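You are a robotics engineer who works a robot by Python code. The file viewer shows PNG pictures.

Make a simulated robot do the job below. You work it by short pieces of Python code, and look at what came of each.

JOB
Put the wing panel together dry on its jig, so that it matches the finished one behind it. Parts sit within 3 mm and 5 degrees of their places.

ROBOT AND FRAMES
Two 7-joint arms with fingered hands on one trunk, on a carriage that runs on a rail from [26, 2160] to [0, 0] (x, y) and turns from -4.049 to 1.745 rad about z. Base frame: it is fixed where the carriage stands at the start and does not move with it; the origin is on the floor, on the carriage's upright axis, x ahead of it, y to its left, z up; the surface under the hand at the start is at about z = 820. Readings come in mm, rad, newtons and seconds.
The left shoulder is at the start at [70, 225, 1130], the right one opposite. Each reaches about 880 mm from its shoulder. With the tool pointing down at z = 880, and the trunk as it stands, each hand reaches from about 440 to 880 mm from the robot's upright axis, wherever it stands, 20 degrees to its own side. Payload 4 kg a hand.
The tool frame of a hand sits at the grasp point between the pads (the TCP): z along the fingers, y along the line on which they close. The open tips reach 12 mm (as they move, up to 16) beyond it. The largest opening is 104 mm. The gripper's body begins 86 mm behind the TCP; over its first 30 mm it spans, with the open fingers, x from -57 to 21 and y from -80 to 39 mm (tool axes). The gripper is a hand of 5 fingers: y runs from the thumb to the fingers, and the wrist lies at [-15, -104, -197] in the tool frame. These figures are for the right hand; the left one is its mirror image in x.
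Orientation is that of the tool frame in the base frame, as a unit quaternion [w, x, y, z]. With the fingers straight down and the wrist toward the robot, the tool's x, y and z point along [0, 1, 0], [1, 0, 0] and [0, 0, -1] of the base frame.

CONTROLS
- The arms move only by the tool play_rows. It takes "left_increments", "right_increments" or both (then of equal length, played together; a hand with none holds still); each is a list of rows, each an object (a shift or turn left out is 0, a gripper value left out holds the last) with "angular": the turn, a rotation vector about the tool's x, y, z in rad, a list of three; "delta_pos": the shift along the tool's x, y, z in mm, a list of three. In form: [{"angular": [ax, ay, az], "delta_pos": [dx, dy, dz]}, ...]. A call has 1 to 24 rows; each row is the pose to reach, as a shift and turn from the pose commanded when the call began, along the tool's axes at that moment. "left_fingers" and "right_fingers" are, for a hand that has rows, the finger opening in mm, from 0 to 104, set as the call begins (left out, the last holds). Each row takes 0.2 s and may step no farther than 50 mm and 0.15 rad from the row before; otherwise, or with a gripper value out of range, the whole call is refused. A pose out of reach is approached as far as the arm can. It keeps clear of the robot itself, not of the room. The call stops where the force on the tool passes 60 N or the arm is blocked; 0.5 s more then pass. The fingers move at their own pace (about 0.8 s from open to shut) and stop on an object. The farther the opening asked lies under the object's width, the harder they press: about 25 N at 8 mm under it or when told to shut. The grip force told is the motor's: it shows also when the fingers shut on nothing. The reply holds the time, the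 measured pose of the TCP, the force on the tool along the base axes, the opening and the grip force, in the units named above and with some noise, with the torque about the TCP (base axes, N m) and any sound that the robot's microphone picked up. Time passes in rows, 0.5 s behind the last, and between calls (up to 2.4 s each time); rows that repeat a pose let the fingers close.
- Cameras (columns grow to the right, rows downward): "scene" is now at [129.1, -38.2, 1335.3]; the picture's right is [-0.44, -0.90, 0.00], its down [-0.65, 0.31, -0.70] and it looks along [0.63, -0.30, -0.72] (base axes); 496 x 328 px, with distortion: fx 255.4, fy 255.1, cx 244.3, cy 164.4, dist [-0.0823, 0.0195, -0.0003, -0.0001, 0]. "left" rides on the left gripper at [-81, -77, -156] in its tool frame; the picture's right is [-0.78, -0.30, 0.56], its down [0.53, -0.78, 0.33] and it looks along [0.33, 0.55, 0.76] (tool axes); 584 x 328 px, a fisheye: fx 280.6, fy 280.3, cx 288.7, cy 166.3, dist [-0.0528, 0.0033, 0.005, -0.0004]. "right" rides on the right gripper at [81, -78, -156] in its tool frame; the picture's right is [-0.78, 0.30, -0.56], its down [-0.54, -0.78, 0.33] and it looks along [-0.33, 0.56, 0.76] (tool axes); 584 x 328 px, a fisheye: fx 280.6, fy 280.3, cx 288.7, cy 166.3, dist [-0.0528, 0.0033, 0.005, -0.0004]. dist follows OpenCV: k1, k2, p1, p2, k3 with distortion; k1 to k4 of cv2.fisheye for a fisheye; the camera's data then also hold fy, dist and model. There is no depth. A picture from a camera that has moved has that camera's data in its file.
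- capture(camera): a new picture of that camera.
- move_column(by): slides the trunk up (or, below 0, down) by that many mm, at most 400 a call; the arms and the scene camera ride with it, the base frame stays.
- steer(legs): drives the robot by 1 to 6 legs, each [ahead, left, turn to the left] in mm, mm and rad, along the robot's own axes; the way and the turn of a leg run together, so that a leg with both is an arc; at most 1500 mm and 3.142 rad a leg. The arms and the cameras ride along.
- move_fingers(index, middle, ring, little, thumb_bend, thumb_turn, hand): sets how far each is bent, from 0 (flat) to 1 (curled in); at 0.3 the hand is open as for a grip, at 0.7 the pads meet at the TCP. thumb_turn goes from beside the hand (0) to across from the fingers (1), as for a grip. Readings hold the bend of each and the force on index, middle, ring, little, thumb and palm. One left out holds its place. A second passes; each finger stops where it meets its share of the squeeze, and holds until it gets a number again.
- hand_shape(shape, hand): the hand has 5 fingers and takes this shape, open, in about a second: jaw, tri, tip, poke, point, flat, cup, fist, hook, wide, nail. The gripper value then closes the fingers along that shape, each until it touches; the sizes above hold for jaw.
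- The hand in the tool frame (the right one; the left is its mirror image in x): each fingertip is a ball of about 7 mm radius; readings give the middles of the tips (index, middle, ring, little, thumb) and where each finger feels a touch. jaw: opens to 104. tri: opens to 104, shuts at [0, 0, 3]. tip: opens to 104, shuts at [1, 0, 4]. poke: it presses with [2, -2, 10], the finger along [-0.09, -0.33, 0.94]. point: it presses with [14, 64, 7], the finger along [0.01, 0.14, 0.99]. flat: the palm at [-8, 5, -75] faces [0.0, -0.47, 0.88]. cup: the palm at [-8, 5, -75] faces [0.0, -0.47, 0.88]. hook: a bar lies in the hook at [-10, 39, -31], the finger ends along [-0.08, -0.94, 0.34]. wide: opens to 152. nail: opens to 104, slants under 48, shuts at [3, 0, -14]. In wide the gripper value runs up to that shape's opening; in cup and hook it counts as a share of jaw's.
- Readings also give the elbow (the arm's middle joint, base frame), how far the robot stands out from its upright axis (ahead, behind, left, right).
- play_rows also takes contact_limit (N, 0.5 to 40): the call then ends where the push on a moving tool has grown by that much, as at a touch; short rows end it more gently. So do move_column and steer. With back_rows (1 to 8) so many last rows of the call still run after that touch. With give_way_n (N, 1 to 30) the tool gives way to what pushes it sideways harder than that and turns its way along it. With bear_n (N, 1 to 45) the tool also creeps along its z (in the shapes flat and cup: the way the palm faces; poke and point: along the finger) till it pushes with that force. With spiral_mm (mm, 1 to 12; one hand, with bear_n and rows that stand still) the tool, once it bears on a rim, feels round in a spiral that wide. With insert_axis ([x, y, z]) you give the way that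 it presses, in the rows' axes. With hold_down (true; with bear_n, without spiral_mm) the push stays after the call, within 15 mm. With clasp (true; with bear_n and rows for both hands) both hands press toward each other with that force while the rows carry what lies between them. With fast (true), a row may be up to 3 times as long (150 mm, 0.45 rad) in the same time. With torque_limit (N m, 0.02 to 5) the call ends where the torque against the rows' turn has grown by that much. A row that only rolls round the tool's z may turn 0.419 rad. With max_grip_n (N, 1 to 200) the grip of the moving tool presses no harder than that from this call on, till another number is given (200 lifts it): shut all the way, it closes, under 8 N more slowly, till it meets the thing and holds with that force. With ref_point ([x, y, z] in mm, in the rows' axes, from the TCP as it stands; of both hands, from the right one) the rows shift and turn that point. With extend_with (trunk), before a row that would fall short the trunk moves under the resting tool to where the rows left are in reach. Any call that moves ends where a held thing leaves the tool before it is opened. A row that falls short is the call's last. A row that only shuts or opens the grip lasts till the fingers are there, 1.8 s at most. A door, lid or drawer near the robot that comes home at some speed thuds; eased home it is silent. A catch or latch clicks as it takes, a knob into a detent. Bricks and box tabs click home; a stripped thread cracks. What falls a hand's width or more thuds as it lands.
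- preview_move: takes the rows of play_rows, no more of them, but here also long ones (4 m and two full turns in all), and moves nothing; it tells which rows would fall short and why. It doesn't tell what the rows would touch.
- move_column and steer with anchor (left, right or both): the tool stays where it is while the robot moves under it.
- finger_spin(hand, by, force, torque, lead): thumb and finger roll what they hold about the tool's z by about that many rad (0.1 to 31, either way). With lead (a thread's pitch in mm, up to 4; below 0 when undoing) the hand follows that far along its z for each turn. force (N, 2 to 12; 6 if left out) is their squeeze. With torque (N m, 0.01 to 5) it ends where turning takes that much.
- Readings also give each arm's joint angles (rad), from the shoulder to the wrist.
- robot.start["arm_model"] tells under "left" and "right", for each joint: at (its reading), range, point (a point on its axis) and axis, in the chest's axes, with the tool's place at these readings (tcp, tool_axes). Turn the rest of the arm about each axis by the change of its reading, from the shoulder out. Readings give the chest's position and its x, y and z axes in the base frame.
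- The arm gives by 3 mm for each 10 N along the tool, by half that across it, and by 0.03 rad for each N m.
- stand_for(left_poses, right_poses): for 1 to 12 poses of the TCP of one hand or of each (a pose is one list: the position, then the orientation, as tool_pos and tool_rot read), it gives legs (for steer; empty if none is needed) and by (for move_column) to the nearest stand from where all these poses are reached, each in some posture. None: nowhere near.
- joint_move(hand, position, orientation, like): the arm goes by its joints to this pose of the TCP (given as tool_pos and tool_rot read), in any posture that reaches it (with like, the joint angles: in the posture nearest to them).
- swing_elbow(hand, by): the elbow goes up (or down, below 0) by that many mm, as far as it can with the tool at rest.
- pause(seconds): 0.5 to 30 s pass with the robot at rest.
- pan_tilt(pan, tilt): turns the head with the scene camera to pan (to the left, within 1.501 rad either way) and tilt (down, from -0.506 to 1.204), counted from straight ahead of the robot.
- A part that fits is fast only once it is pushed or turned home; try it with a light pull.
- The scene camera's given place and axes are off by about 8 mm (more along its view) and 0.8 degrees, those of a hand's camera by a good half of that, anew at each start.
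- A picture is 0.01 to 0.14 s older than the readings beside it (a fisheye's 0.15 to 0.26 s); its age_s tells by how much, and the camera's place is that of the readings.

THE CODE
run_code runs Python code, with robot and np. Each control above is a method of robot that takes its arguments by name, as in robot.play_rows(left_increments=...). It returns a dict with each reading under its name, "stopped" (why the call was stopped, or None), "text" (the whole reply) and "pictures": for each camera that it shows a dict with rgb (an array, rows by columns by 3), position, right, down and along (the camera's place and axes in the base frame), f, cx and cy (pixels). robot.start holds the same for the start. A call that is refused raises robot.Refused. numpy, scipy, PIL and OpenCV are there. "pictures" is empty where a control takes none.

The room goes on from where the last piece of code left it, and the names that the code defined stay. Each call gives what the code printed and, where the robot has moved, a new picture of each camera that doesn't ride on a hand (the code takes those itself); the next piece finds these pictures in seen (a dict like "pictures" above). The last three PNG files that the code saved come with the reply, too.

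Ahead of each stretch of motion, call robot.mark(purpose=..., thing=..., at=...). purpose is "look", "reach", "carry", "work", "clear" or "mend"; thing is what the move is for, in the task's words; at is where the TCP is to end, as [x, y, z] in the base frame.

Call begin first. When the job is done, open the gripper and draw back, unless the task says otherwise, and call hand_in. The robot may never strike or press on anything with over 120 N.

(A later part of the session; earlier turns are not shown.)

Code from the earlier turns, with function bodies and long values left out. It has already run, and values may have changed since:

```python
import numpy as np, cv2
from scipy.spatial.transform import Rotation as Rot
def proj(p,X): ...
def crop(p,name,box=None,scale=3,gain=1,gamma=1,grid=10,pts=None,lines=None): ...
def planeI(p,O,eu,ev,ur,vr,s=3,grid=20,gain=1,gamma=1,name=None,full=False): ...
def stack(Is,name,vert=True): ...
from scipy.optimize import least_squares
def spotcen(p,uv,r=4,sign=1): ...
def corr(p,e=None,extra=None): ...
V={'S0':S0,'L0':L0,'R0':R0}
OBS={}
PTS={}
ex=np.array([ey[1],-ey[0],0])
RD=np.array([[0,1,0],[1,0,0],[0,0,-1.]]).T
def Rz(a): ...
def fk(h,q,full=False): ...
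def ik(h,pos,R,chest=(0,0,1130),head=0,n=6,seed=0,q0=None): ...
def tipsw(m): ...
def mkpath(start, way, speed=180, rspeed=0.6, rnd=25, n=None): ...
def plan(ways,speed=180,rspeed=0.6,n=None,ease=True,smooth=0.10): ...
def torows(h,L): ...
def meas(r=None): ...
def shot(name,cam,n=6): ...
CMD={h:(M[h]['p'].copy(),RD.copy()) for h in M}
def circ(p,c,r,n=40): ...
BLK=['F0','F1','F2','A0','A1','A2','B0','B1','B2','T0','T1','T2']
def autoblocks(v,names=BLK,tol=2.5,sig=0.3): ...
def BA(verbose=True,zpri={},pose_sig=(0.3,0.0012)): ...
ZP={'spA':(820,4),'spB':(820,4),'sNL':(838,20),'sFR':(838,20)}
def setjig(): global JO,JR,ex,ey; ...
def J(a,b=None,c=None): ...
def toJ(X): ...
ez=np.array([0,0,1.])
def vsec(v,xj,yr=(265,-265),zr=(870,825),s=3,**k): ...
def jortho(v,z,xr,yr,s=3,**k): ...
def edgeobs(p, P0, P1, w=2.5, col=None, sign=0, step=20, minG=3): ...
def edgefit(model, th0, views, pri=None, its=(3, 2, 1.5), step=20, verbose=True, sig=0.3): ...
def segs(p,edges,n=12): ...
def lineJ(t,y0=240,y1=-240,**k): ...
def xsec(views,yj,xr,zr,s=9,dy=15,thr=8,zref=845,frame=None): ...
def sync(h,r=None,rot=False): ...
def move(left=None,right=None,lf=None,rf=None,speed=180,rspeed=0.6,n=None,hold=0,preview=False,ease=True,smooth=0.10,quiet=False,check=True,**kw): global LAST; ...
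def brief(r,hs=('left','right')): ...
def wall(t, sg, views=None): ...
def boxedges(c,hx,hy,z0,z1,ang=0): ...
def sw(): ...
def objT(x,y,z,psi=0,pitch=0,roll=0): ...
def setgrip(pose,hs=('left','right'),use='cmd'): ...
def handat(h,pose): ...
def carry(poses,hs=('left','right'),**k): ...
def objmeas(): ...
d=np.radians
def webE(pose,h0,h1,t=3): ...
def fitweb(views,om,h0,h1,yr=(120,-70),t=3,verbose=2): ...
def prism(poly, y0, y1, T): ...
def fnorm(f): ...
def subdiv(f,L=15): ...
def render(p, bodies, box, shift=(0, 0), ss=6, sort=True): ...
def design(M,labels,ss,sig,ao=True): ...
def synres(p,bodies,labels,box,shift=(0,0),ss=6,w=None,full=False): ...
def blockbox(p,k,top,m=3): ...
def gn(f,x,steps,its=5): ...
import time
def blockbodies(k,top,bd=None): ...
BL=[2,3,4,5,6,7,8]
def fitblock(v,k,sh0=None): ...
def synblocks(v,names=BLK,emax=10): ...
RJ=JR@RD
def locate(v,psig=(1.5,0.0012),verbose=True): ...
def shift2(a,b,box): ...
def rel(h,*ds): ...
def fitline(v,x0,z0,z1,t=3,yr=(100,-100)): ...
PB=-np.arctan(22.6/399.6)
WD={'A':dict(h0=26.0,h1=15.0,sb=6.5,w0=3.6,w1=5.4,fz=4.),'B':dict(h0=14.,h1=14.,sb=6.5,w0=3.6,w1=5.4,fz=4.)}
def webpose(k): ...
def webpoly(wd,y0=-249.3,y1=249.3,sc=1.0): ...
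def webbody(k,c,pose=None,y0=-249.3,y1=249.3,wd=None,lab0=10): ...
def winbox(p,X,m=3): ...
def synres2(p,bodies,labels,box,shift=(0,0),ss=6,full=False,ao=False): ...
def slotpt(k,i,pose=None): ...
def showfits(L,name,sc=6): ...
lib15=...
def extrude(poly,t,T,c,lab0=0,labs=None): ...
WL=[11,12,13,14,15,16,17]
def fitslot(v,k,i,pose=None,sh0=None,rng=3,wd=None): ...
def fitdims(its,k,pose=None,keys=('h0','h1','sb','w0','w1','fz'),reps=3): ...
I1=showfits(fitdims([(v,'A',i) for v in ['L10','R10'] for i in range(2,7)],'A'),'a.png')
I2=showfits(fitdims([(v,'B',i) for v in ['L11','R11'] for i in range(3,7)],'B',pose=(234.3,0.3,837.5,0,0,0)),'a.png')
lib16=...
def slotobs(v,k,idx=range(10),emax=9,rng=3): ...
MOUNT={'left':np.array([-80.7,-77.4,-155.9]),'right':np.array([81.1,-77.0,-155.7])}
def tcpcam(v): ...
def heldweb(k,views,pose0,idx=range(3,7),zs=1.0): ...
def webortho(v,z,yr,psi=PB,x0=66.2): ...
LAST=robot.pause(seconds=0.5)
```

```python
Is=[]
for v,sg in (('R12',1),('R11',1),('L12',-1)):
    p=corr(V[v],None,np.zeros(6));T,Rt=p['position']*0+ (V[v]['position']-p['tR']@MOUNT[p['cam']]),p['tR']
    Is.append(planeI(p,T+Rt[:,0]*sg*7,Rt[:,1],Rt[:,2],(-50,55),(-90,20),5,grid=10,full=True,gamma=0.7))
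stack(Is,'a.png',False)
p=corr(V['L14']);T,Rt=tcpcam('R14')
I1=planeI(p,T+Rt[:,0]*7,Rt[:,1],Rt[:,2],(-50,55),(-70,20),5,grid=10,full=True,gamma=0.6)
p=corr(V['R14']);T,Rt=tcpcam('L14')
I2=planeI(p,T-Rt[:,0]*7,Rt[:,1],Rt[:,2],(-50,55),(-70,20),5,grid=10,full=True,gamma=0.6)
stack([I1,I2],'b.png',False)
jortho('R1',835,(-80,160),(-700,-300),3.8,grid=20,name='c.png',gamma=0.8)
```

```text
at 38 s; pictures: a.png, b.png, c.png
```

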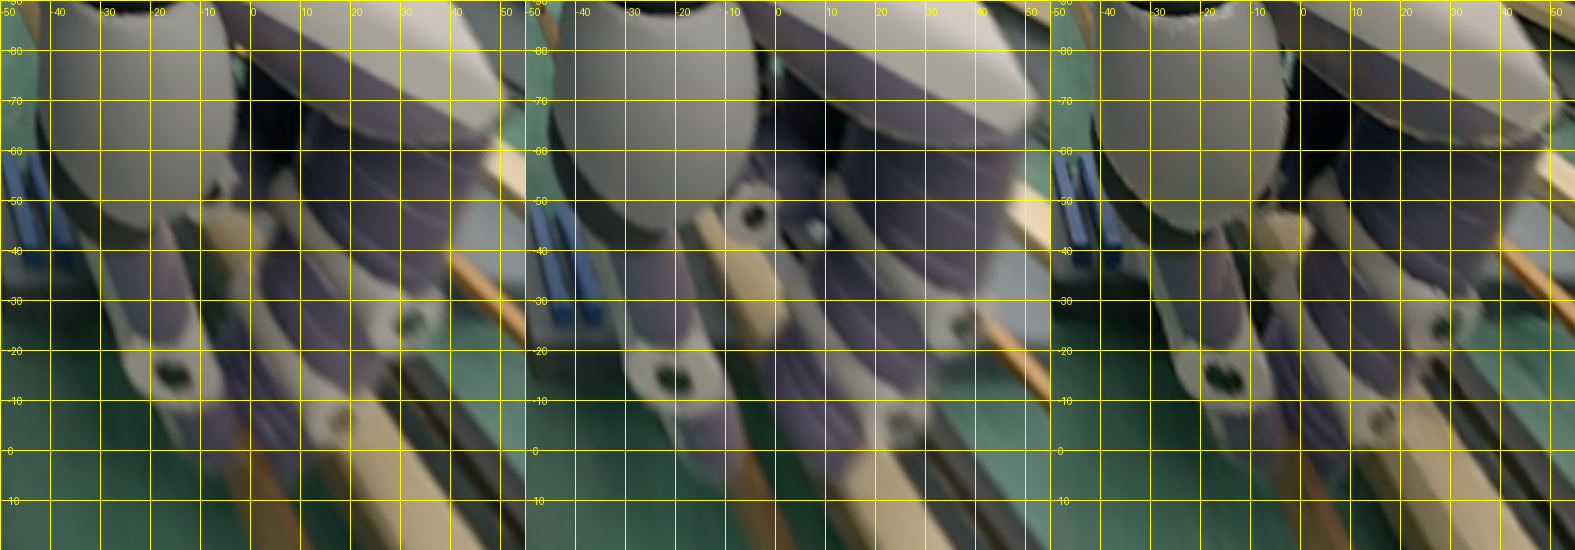

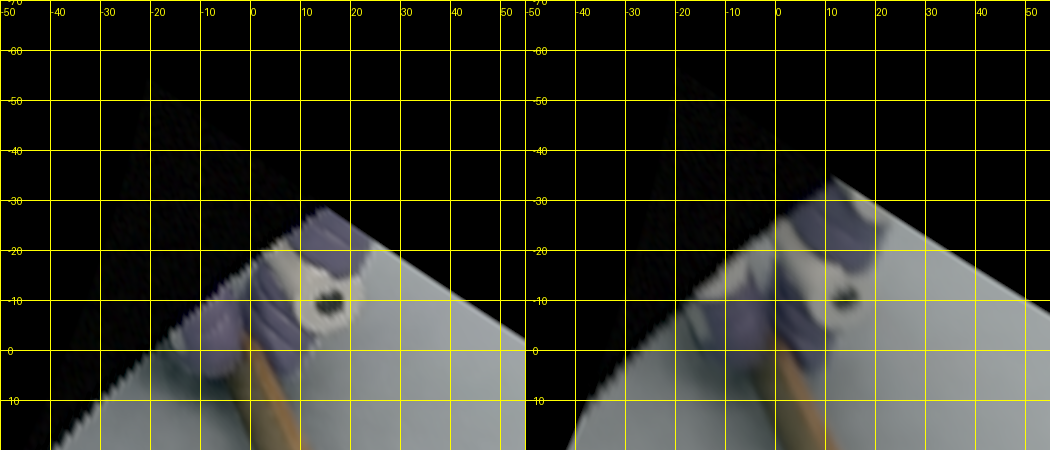

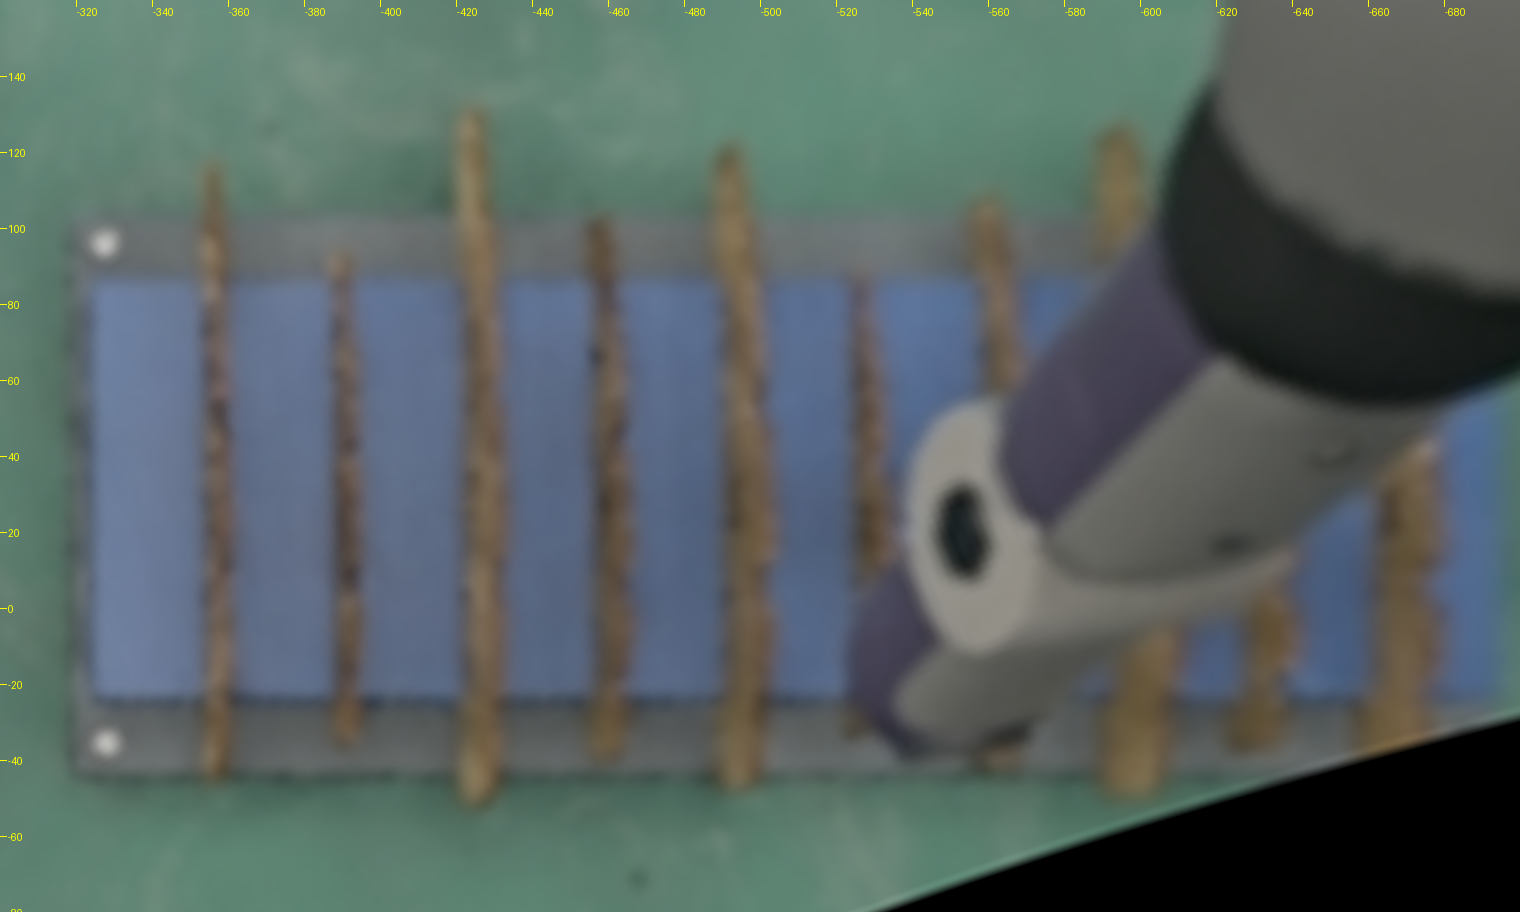

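```python
RY=[-356.5-34*i for i in range(10)]
def ribview(v,y,xr=(-65,145),zr=(870,822),s=3.7,**k): return planeI(corr(V[v]),J(0,y,0),ex,ez,xr,zr,s,**k)
stack([stack([ribview(v,y+1.5,grid=10,gamma=0.8) for y in RY[:5]],'a.png') for v in ['S0','S1']],'a.png',False)
stack([stack([ribview(v,y+1.5,grid=10,gamma=0.8) for y in RY[5:]],'b.png') for v in ['S0','S1']],'b.png',False)
```

```text
at 38 s; pictures: a.png, b.png
```

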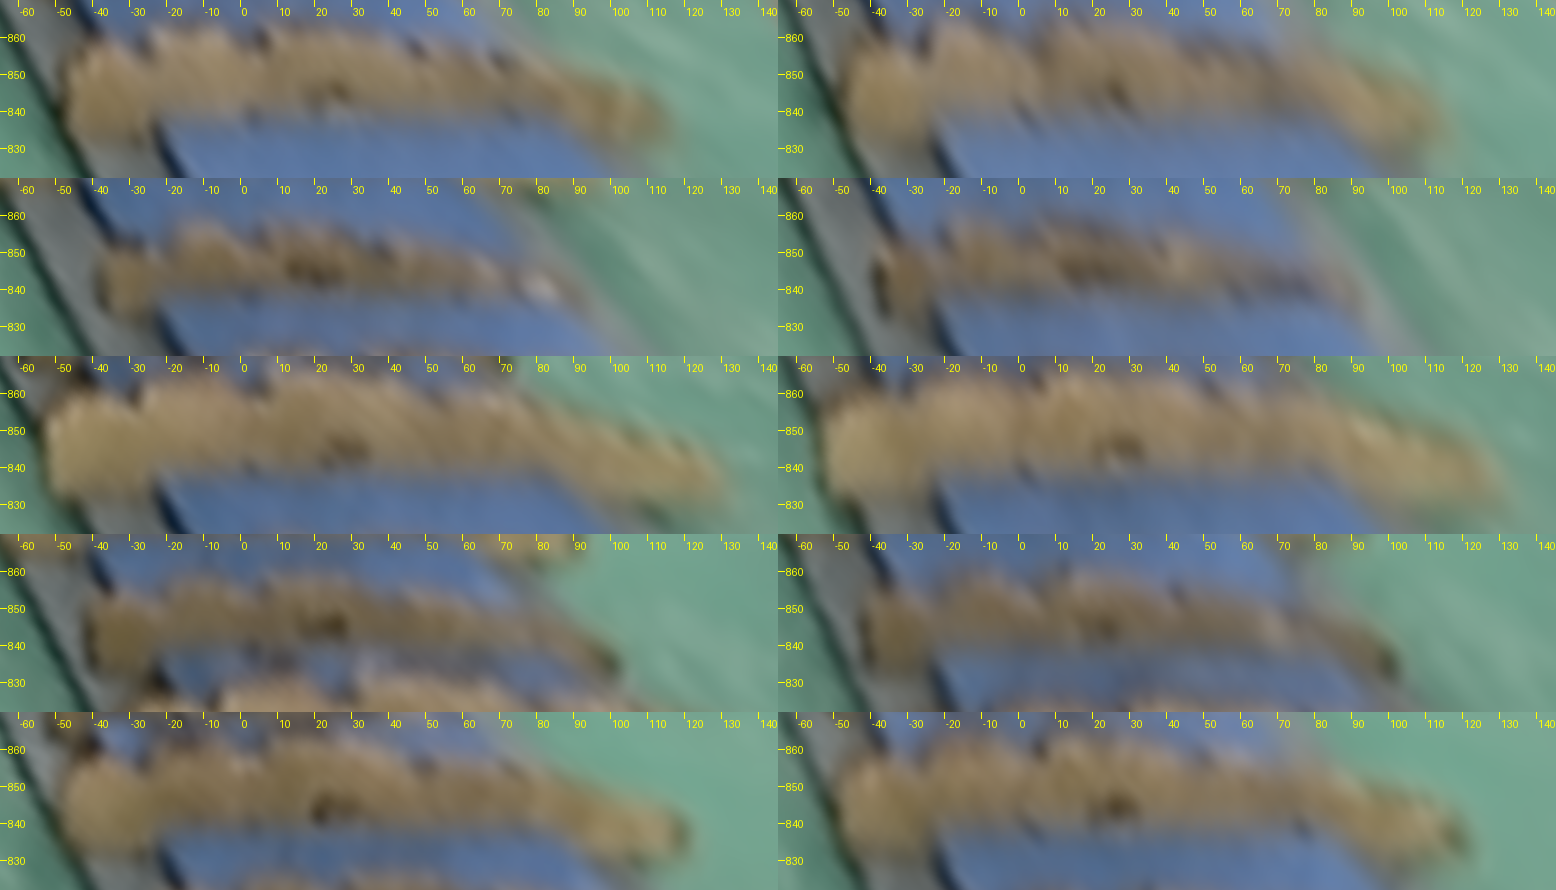

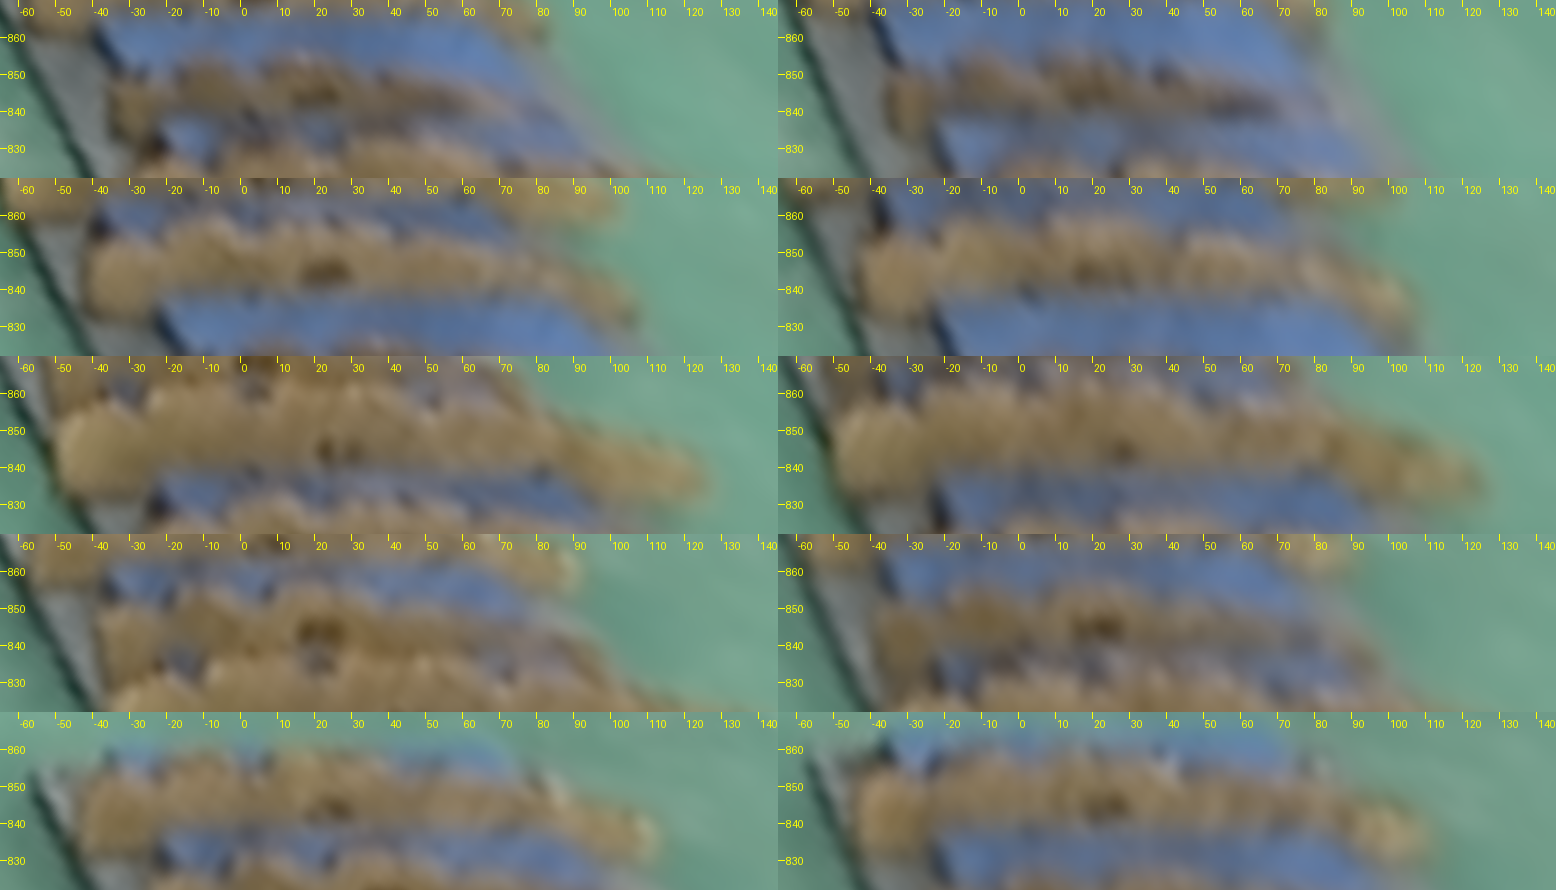

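```python
robot.mark(purpose='clear',thing='rear web',at=J(73,116,885).tolist())
move(left=rel('left',(0,0,1.5)),right=rel('right',(0,0,2)),lf=10,rf=10,n=2,quiet=True)
RP=JR@Rz(np.pi/2)@RD;RM=JR@Rz(-np.pi/2)@RD
robot.mark(purpose='reach',thing='rib 1',at=J(24,-424.5,864).tolist())
Lw=[(CMD['left'][0]+[0,0,25],CMD['left'][1]),(J(72,150,915),RJ),(J(60,300,965),RJ),(J(50,400,1000),RJ)]
Rw=[(CMD['right'][0]+[0,0,25],CMD['right'][1]),(J(60,-150,915),JR@Rz(d(8))@RD),(J(45,-300,945),JR@Rz(d(55))@RD),(J(28,-424.5,935),RP)]
move(left=Lw,right=Rw,speed=200,rspeed=0.62)
LAST=robot.hand_shape(shape='tri',hand='right');brief(LAST);print(LAST['right_fingertips'],LAST['right_joint angles'],LAST['right_elbow'],LAST['chest position'])
shot('R15','right');shot('L15','left')
crop(V['R15'],'a.png',None,2.7,grid=20);crop(V['L15'],'b.png',None,2.7,grid=20)
```

```text
left J [  49.24  399.46 1001.7 ] err [-0.76 -0.54  1.7 ] [-0.08  0.08 -0.2 ] F [-0.2  0.5 -0.5] T [ 0.03 -0.02 -0.01] gap 8.9 grip 0.1 ff [0.1, 0.1, 0.0, 0.0, 0.0, 0.1]
right J [  27.03 -423.57  934.2 ] err [-0.97  0.93 -0.8 ] [-0.12 -0.11  0.05] F [ 0.4 -0.5 -0.6] T [ 0.02 -0.02 -0.01] gap 9.8 grip 0.0 ff [0.0, 0.0, 0.0, 0.0, 0.1, 0.0]
left J [  49.14  399.26 1001.7 ] err [-0.86 -0.74  1.7 ] [-0.08  0.08 -0.2 ] F [0.2 1.  0.5] T [-0.02  0.   -0.01] gap 8.9 grip 0.0 ff [0.0, 0.0, 0.0, 0.0, 0.0, 0.1]
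right J [  27.03 -423.57  934.6 ] err [-0.97  0.93 -0.4 ] [-0.23  0.   -0.06] F [0.5 0.3 0.7] T [-0.03 -0.01  0.03] gap 100.8 grip 0.0 ff [0.1, 0.0, 0.0, 0.1, 0.1, 0.0]
[[8.3, 58.3, 3.3], [-9.3, 55.4, 5.8], [-25.1, -6.3, -55.2], [-36.0, -8.8, -62.1], [-0.3, -59.0, 1.9]] [0.621, 1.218, -0.543, 1.241, 1.906, -1.648, -1.663] [157.5, -537.7, 1136.3] [0.9, 0.3, 1229.2]
at 44 s; pictures: scene, a.png, b.png
```

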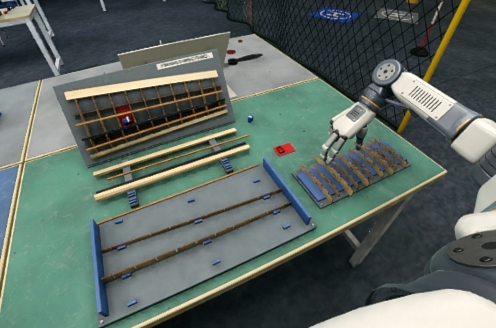

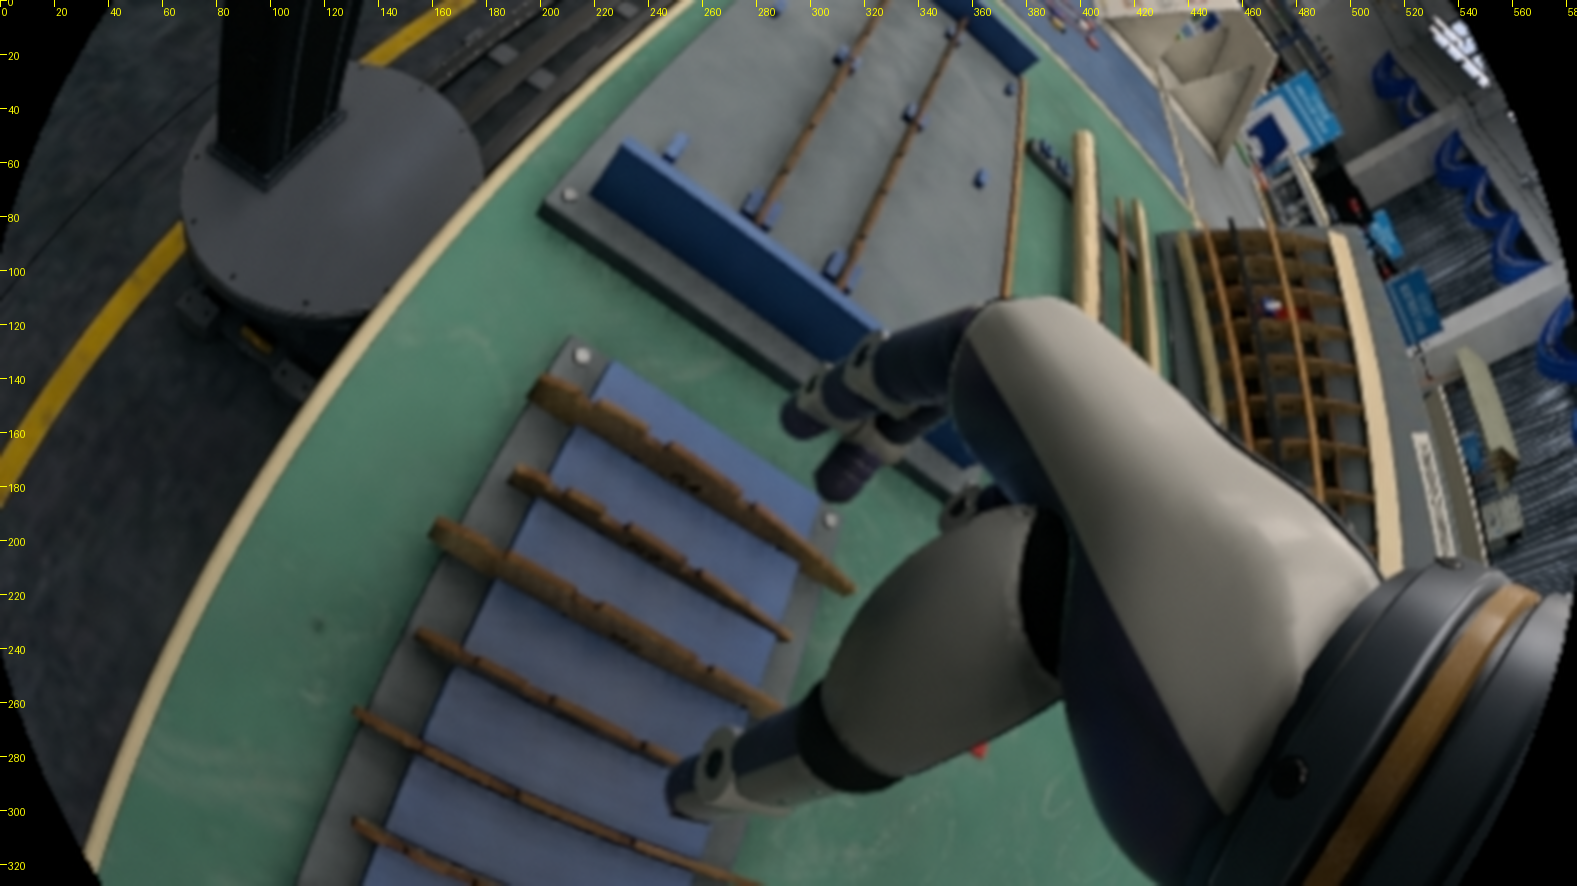

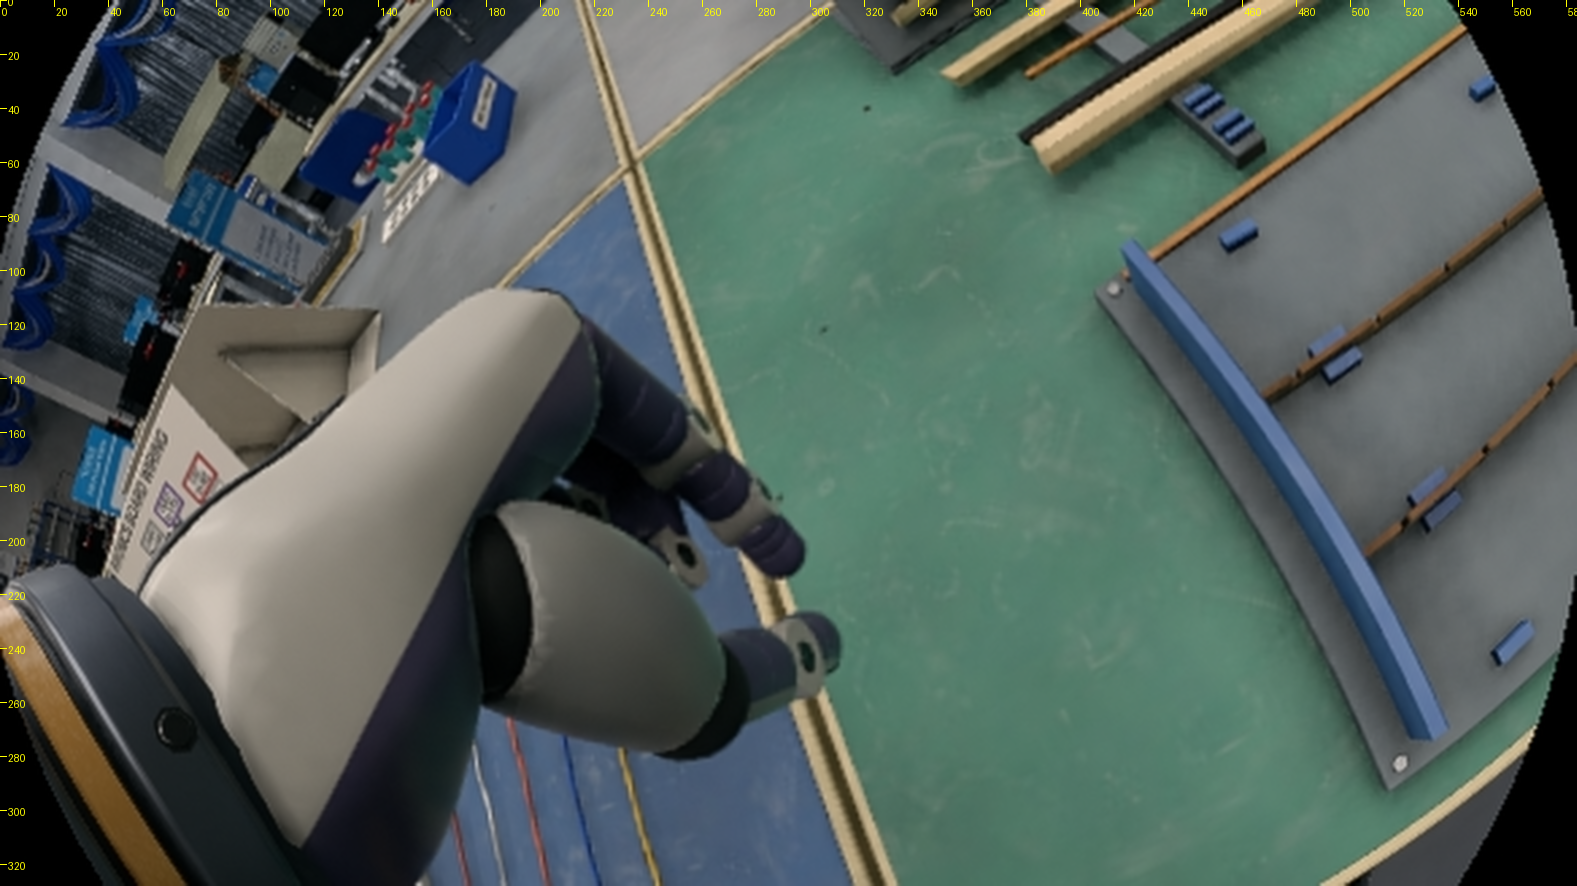

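```python
for k,uv in dict(sNR=(211,71.5),rNL=(215.5,131.3),rFL=(307.3,192.3)).items(): OBS[('R15',k)]=(spotcen(V['R15'],uv,5),0.4)
for k,uv in dict(sNL=(518.5,282.5),sFL=(412.7,106.5)).items(): OBS[('L15',k)]=(spotcen(V['L15'],uv,5),0.4)
OBS[('L15','spB')]=(spotcen(V['L15'],(321,39.8),4,-1),0.4)
for k,uv in dict(sNR=(109.3,264.6),sFR=(172.3,151.8),rNL=(149.7,261.7),rFL=(180,201)).items(): OBS[('R1',k)]=(spotcen(V['R1'],uv,4),0.4)
OBS[('R1','spA')]=(spotcen(V['R1'],(270.3,175.5),4,-1),0.4)
synblocks('R15',['F2','T2','T1'],emax=12);synblocks('L15',['F0','T0'],emax=12);slotobs('L15','A',range(1,4));slotobs('L15','B',range(1,4))
shot('S15','scene',10)
for k in ['F0','F1','F2','T1','T2']:
    p=corr(V['S15']);box=blockbox(p,k,PTS[k],2);B=blockbodies(k,PTS[k]);s,e=gn(lambda s:synres(p,B,BL,box,s),(0,0),0.25);OBS[('S15',k)]=(proj(p,PTS[k])+s,0.25)
for v in ['L10','R10']: slotobs(v,'A',range(2,7))
for v in ['L14','R14']: slotobs(v,'B',[3,6]);slotobs(v,'A',[3,6,7])
for v in ['L13','R13']: slotobs(v,'A',[3,6,7])
for key in list(OBS):
    if key[1] in('A_4','A_5') and key[0] in ('L13','R13','L14','R14'): OBS[key]=(OBS[key][0],0.8)
for v in V: 
    if v in ['L2','R2','L3','R3','R4','L5','R5','L7','R7']: V[v]['psig']=(2.5,0.004)
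    elif v in ['L1','R1','S1']: V[v]['psig']=(1.0,0.0015)
t0=time.time()
BA(BLK+['spA','spB','sNR','rNL','rFL'],ZP,pose_sig=(0.65,0.0012));print(time.time()-t0)
for k in sorted(PTS):
    if '_' in k and k[0] in 'AB' or k in BLK: print(k,toJ(PTS[k]))
```

```text
R15 [('F2', [-0.6, 1.7], 12.8, 1.74, 'X'), ('T2', [5.9, -1.4], 11.4, 0.0, 'X'), ('T1', [-1.5, 1.5], 2.4, 0.56, '')]
L15 [('F0', [1.0, -0.7], 6.4, 0.88, ''), ('T0', [0.3, -1.3], 13.7, 0.75, 'X')]
L15 A [(1, [1.7, -0.6], 5.5, '')]
L15 B [(1, [1.0, -0.7], 5.8, ''), (2, [0.7, -0.3], 5.6, ''), (3, [0.3, -0.0], 5.7, '')]
L10 A [(2, [1.3, 0.2], 4.7, ''), (3, [0.9, 0.3], 5.9, ''), (4, [0.4, 0.6], 6.1, ''), (5, [0.3, 0.9], 7.9, '')]
R10 A [(3, [-0.0, 1.2], 6.8, ''), (4, [-0.3, 1.0], 5.8, ''), (5, [-0.7, 0.7], 4.6, ''), (6, [-1.0, 0.5], 4.7, '')]
L14 B [(3, [-0.5, -0.6], 6.5, ''), (6, [-1.5, 3.1], 8.3, '')]
L14 A [(3, [0.9, -0.6], 6.7, '')]
R14 B [(3, [1.5, 1.4], 5.9, ''), (6, [1.0, -0.4], 5.4, '')]
R14 A [(6, [-1.5, -0.2], 5.5, ''), (7, [-0.1, -0.1], 3.7, '')]
L13 A [(3, [0.9, -0.4], 5.8, '')]
R13 A [(6, [-0.3, 0.3], 5.2, ''), (7, [-0.1, 0.4], 3.5, '')]
scene [ 1.29  8.26 -0.02] [-0.58 -0.37  1.12] sd [1.48 1.56 0.93] [0.13 0.12 0.09]
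left [-0.71  0.42 10.61] [-0.06  0.18 -0.11] sd [0.5  0.42 0.71] [0.08 0.11 0.08]
right [ 1.07 -0.04  2.43] [-0.21  0.24  0.36] sd [0.43 0.46 0.67] [0.09 0.08 0.07]
L0 rms 0.13 {} [-0.32 -0.7   0.11] [-0.01  0.03 -0.  ]
L1 rms 0.05 {} [-0.48 -0.11  0.33] [-0.01  0.03 -0.07]
L10 rms 0.12 {} [ 0.53 -1.77 -0.64] [-0.02 -0.01  0.02]
L11 rms 0.04 {} [ 0.65  0.75 -0.25] [ 0.02 -0.02  0.  ]
L13 rms 0.21 {} [-0.05  0.22 -0.15] [ 0.01  0.   -0.  ]
L14 rms 0.4 {} [ 0.47 -0.47  0.96] [-0.09 -0.02  0.06]
L15 rms 0.12 {} [-0.09  0.69 -0.42] [0.05 0.03 0.01]
L2 rms 0.4 {'tip1': [-1.0, 0.4]} [ 0.79 -0.14  0.25] [-0.01 -0.04 -0.01]
L3 rms 0.01 {} [ 1.03  0.69 -1.01] [ 0.02 -0.03  0.03]
L5 rms 0.0 {} [-0.53 -0.31  0.9 ] [-0.01  0.01  0.01]
L6 rms 0.05 {} [ 0.44 -0.24  0.49] [-0.01 -0.01  0.04]
L7 rms 0.03 {} [ 2.13 -0.3   0.95] [-0.02 -0.07  0.24]
L7b rms 0.04 {} [-0.09 -0.38  0.41] [-0.02 -0.02 -0.04]
L8 rms 0.04 {} [-0.91  0.34 -0.25] [ 0.01  0.02 -0.02]
L9 rms 0.09 {} [-0.17  0.86 -0.5 ] [ 0.03 -0.02 -0.05]
R0 rms 0.19 {} [ 0.31  0.19 -0.25] [ 0.02 -0.   -0.03]
R1 rms 0.08 {} [-0.29 -0.16 -0.04] [-0.02  0.03 -0.03]
R10 rms 0.07 {} [ 0.31 -0.23 -0.54] [-0.01 -0.   -0.  ]
R11 rms 0.03 {} [ 0.15 -0.85 -0.15] [-0.03 -0.01  0.  ]
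R13 rms 0.29 {} [0.49 0.35 0.33] [ 0.02 -0.05  0.03]
R14 rms 0.46 {'A_5': [0.1, -1.1]} [-0.42 -0.63  1.06] [ 0.05  0.03 -0.04]
R15 rms 0.1 {} [0.14 0.35 1.01] [ 0.14 -0.03 -0.02]
R2 rms 0.17 {} [0.59 0.38 0.84] [-0.01  0.01  0.11]
R3 rms 0.07 {} [0.47 0.31 0.19] [-0.09  0.01  0.36]
R4 rms 0.09 {} [-1.35  0.18  0.99] [-0.06 -0.   -0.14]
R5 rms 0.0 {} [ 0.04 -0.65 -0.06] [-0.02 -0.   -0.  ]
R6 rms 0.03 {} [0.04 1.14 0.09] [ 0.03 -0.    0.  ]
R7 rms 0.02 {} [ 1.05 -0.48 -0.33] [-0.04  0.01  0.28]
R7b rms 0.07 {} [-0.35 -0.06 -0.96] [-0.03  0.06  0.05]
R8 rms 0.06 {} [-0.07  0.72 -0.16] [ 0.02  0.01 -0.02]
R9 rms 0.04 {} [-1.41 -0.5  -0.21] [-0.02  0.04 -0.01]
S0 rms 0.22 {} [-0.06  0.01 -0.16] [-0.01 -0.01  0.01]
S1 rms 0.1 {} [-0.07 -0.05  0.16] [ 0.02  0.01 -0.03]
S15 rms 0.08 {} [0.04 0.02 0.03] [ 0.01  0.01 -0.  ]
L0t rms 0.8 {'tip4': [1.0, -0.0], 'tip5': [-0.5, 1.1]} [0. 0. 0.] [0. 0. 0.]
R0t rms 0.44 {} [0. 0. 0.] [0. 0. 0.]
F0 [371.21 125.17 843.96] [0.56 0.53 0.75]
F1 [376.52 -74.65 844.3 ] [0.4  0.4  0.71]
F2 [ 381.69 -274.75  844.06] [0.48 0.46 0.74]
A0 [442.21 125.22 843.79] [0.72 0.37 0.74]
A1 [439.4  -74.74 843.83] [0.4  0.36 0.69]
A2 [ 436.65 -274.72  843.7 ] [0.44 0.37 0.7 ]
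B0 [519.63 123.93 843.93] [0.63 0.5  0.74]
B1 [505.8  -75.57 843.98] [0.41 0.34 0.68]
B2 [ 491.5  -275.43  843.77] [0.46 0.39 0.73]
T0 [595.56 120.7  843.87] [0.56 0.57 0.75]
T1 [574.97 -79.   843.91] [0.43 0.34 0.68]
T2 [ 554.1  -278.6   844.26] [0.48 0.39 0.73]
spA [ 698.36 -558.9   821.91] [1.6  1.23 1.64]
spB [863.59 227.03 821.9 ] [1.88 1.03 1.62]
sNR [ 355.1  -339.02  839.43] [0.6  0.62 1.02]
rNL [ 399.37 -402.59  832.81] [0.59 0.59 1.19]
rFL [ 531.87 -404.    831.7 ] [0.76 0.59 1.29]
39.57982516288757
A0 [  0.42 199.93 843.79]
A1 [  0.6   -0.05 843.83]
A2 [   0.84 -200.05  843.7 ]
A_1 [  0.   175.   862.86]
A_2 [  0.   125.   861.67]
A_3 [ -0.07  74.37 859.01]
A_4 [ -0.08  24.86 857.96]
A_5 [ -0.06 -24.96 856.89]
A_6 [ -0.67 -74.14 856.89]
A_7 [  -0.73 -122.95  857.69]
B0 [ 77.86 199.79 843.93]
B1 [ 67.01   0.11 843.98]
B2 [  55.69 -199.95  843.77]
B_1 [ 76.1  175.   851.26]
B_2 [ 73.27 125.   851.26]
B_3 [ 71.73  75.41 847.77]
B_6 [ 64.93 -77.45 843.46]
F0 [-70.57 198.81 843.96]
F1 [-62.28  -0.91 844.3 ]
F2 [ -54.11 -200.91  844.06]
T0 [153.82 197.69 843.87]
T1 [136.21  -2.29 843.91]
T2 [ 118.33 -202.18  844.26]
at 44 s; pictures: none, as the robot has not moved
```

```python
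setjig();RJ=JR@RD;RP=JR@Rz(np.pi/2)@RD;RM=JR@Rz(-np.pi/2)@RD;print(JO,np.degrees(np.arctan2(ex[1],ex[0])))
ZT=843.9;ZB=836.6
for k in BLK: PTS[k][2]=ZT;print(k,toJ(PTS[k]),end='; ')
for key in list(OBS):
    if key[1][:2]=='B_' and key[0] in('L14','R14'): OBS.pop(key)
b0,b2=toJ(PTS['B0']),toJ(PTS['B2']);PB=-np.arctan2(b0[0]-b2[0],b0[1]-b2[1]);XB=np.mean([toJ(PTS[k])[0] for k in ['B0','B1','B2']]);print(PB,XB)
def webpose(k): return (0,0,ZB,0,0,0) if k=='A' else (XB,0,ZB,PB,0,0)
for k in 'AB':
    for i in range(10): PTS['%s_%d'%(k,i)]=slotpt(k,i)[0]
f_,g_=sw()
stack([xsec(['S0','R0','R1','R15','S15'],20,(-545,-340),(825,870),s=7.5,dy=8,frame=sw(),zref=850),xsec(['S0','R0','R1','R15','S15'],-33,(-545,-340),(825,870),s=7.5,dy=3,frame=sw(),zref=850)],'a.png')
stack([ribview('R15',y-1.5,s=7,grid=10,gamma=0.7) for y in RY[:3]],'b.png')
jortho('R15',836,(-70,140),(-560,-310),6,grid=10,name='c.png',gamma=0.8)
```

```text
[439.42 -74.74   0.  ] -0.7960443964723173
F0 [-70.98 198.95 843.9 ]; F1 [-62.9   -0.78 843.9 ]; F2 [ -54.94 -200.79  843.9 ]; A0 [  0.01 199.99 843.9 ]; A1 [ -0.02   0.01 843.9 ]; A2 [   0.01 -199.99  843.9 ]; B0 [ 77.45 199.77 843.9 ]; B1 [ 66.39   0.1  843.9 ]; B2 [  54.87 -199.95  843.9 ]; T0 [153.41 197.59 843.9 ]; T1 [135.59  -2.37 843.9 ]; T2 [ 117.5  -202.24  843.9 ]; -0.05643561694711396 66.23330650479484
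at 44 s; pictures: a.png, b.png, c.png
```

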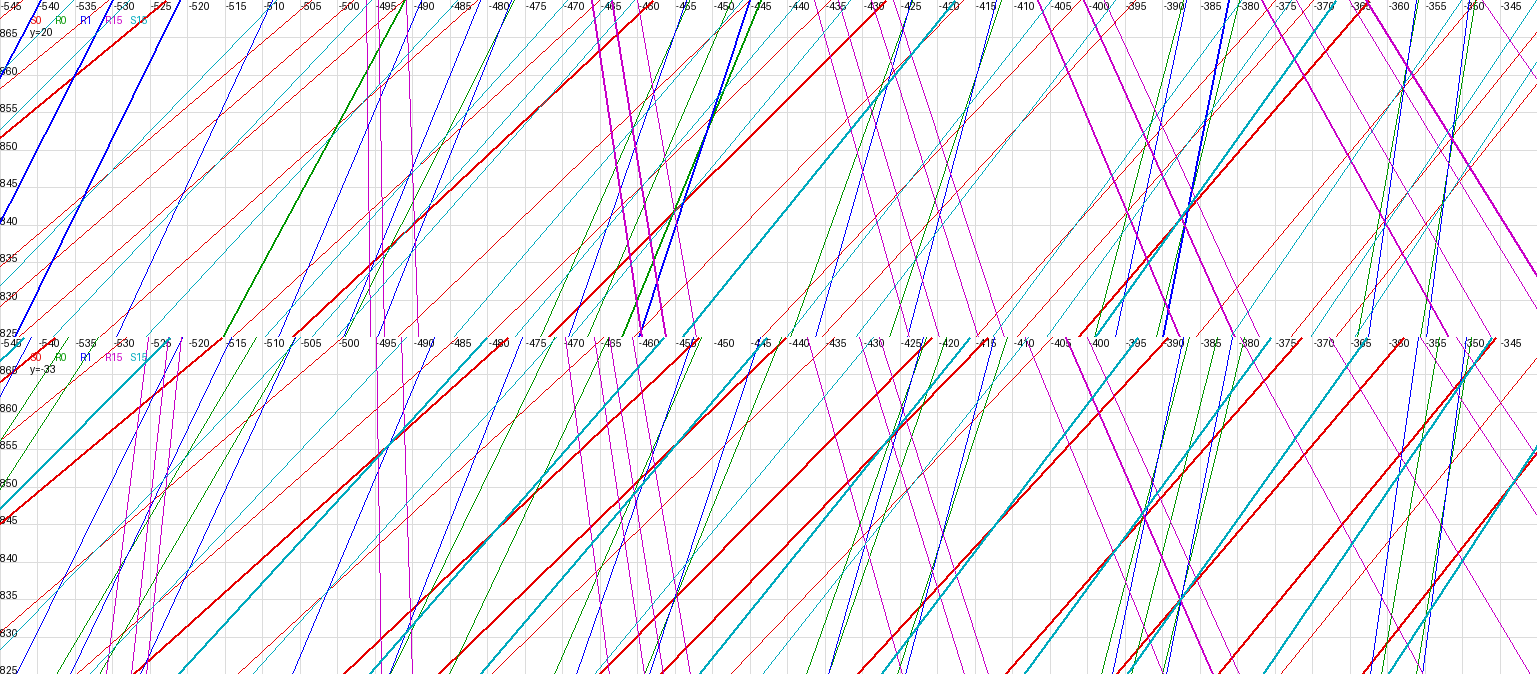

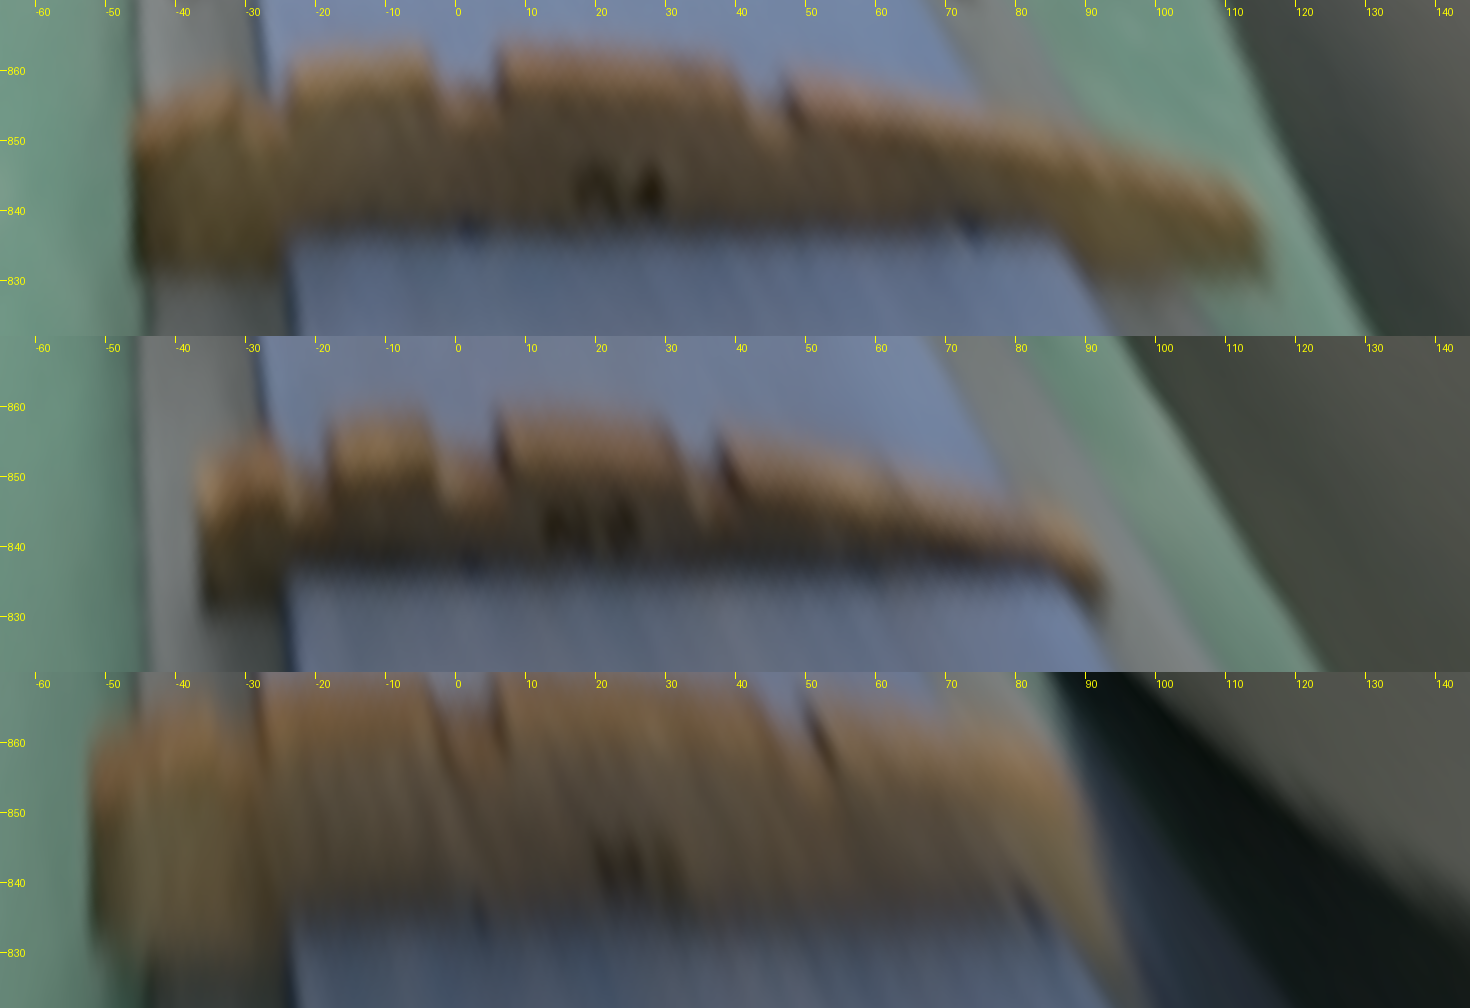

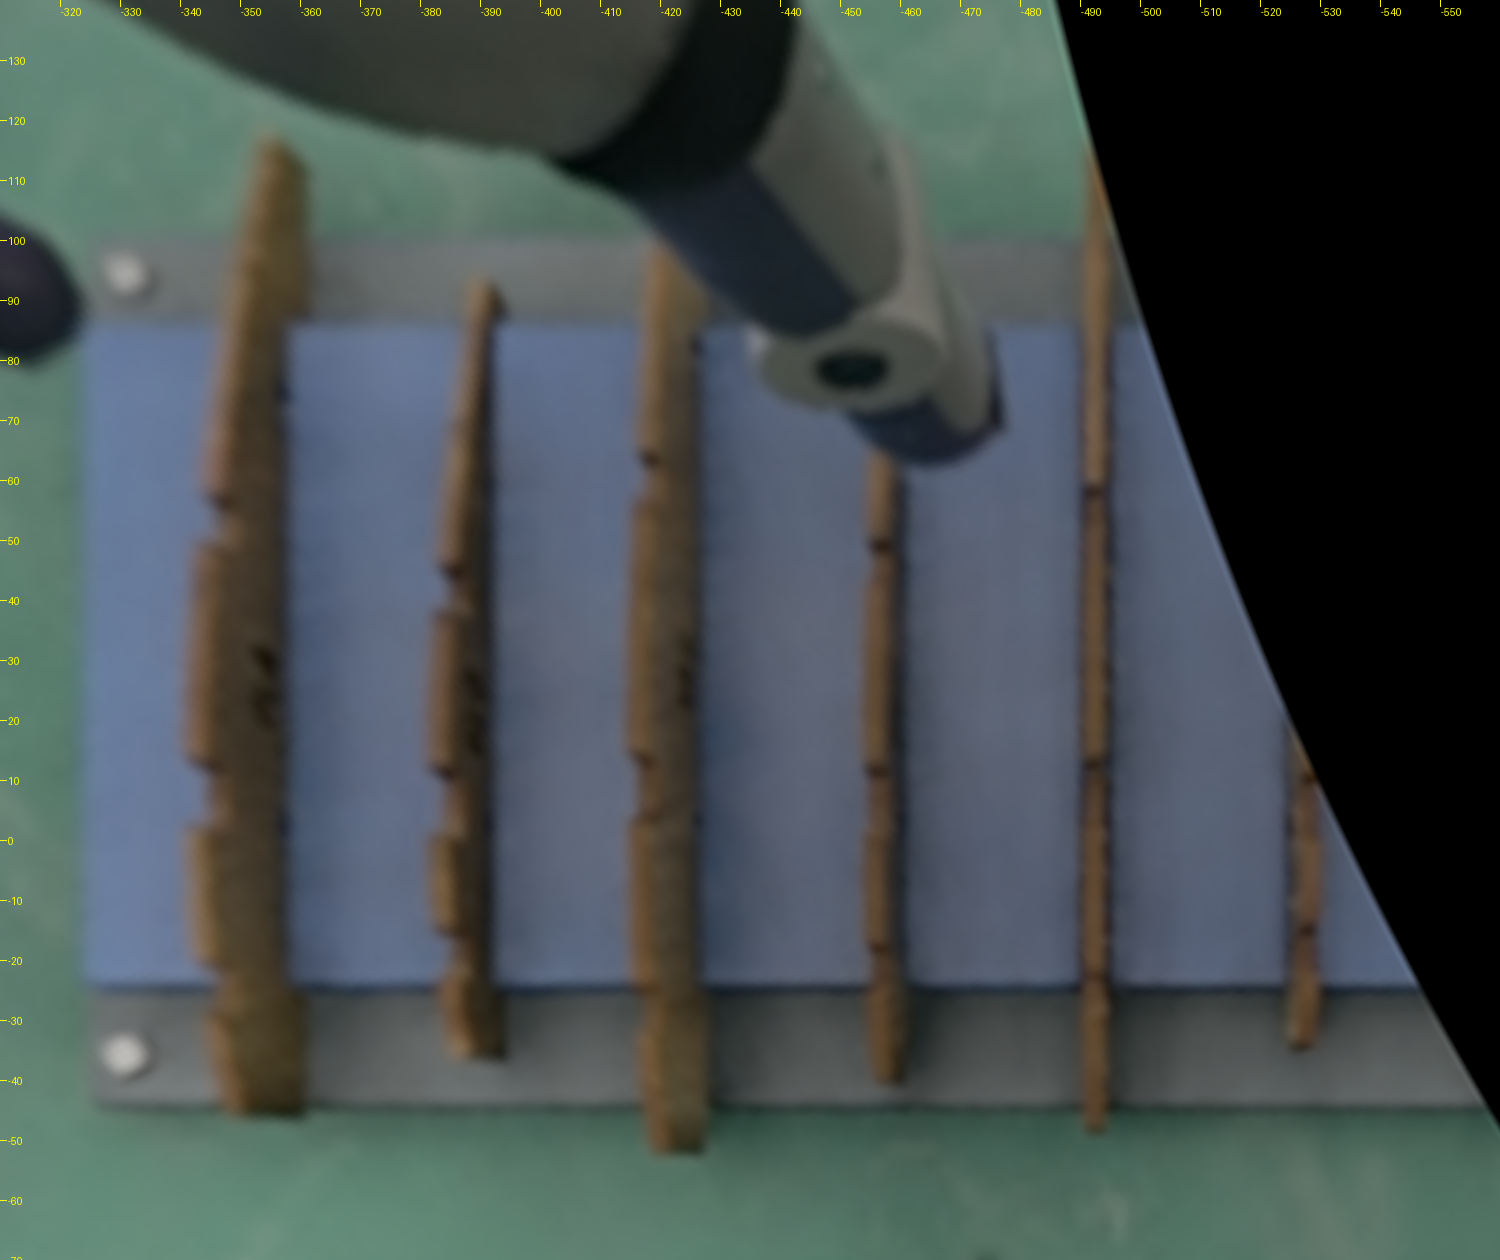

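```python
RY=[-356.6-34*i for i in range(10)]
SLOT={4:0,9:1,1:2,7:3,3:4,10:5,6:6,2:7,8:8,5:9}
ZR=830.5
ribH=lambda n:32.5-1.17*(n-1)
ribGX=lambda n:25-6.5*(n-1)/9
n=1
move(right=[(J(ribGX(n),RY[SLOT[n]],ZR+ribH(n)+18),RP)],rf=12,speed=70,hold=2)
print(LAST['right_fingertips'])
shot('R16','right');print(toJ(tcpcam('R16')[0]))
crop(V['R16'],'a.png',(100,60,400,328),5,grid=20,gamma=0.7)
jortho('R16',836.5,(-70,140),(-520,-330),6,grid=10,name='b.png',gamma=0.8)
```

```text
right J [  23.28 -424.47  880.5 ] err [-1.72  0.13 -0.5 ] [-0.23  0.   -0.12] F [-0.1 -0.3 -0.4] T [-0.01  0.01 -0.01] gap 11.5 grip 0.1 ff [0.0, 0.0, 0.0, 0.0, 0.0, 0.1]
[[7.7, 13.1, 4.3], [-9.4, 13.5, 3.3], [-25.1, -6.3, -55.2], [-36.0, -8.8, -62.1], [0.0, -14.6, 3.9]]
[  23.11 -425.21  881.4 ]
at 46 s; pictures: scene, a.png, b.png
```

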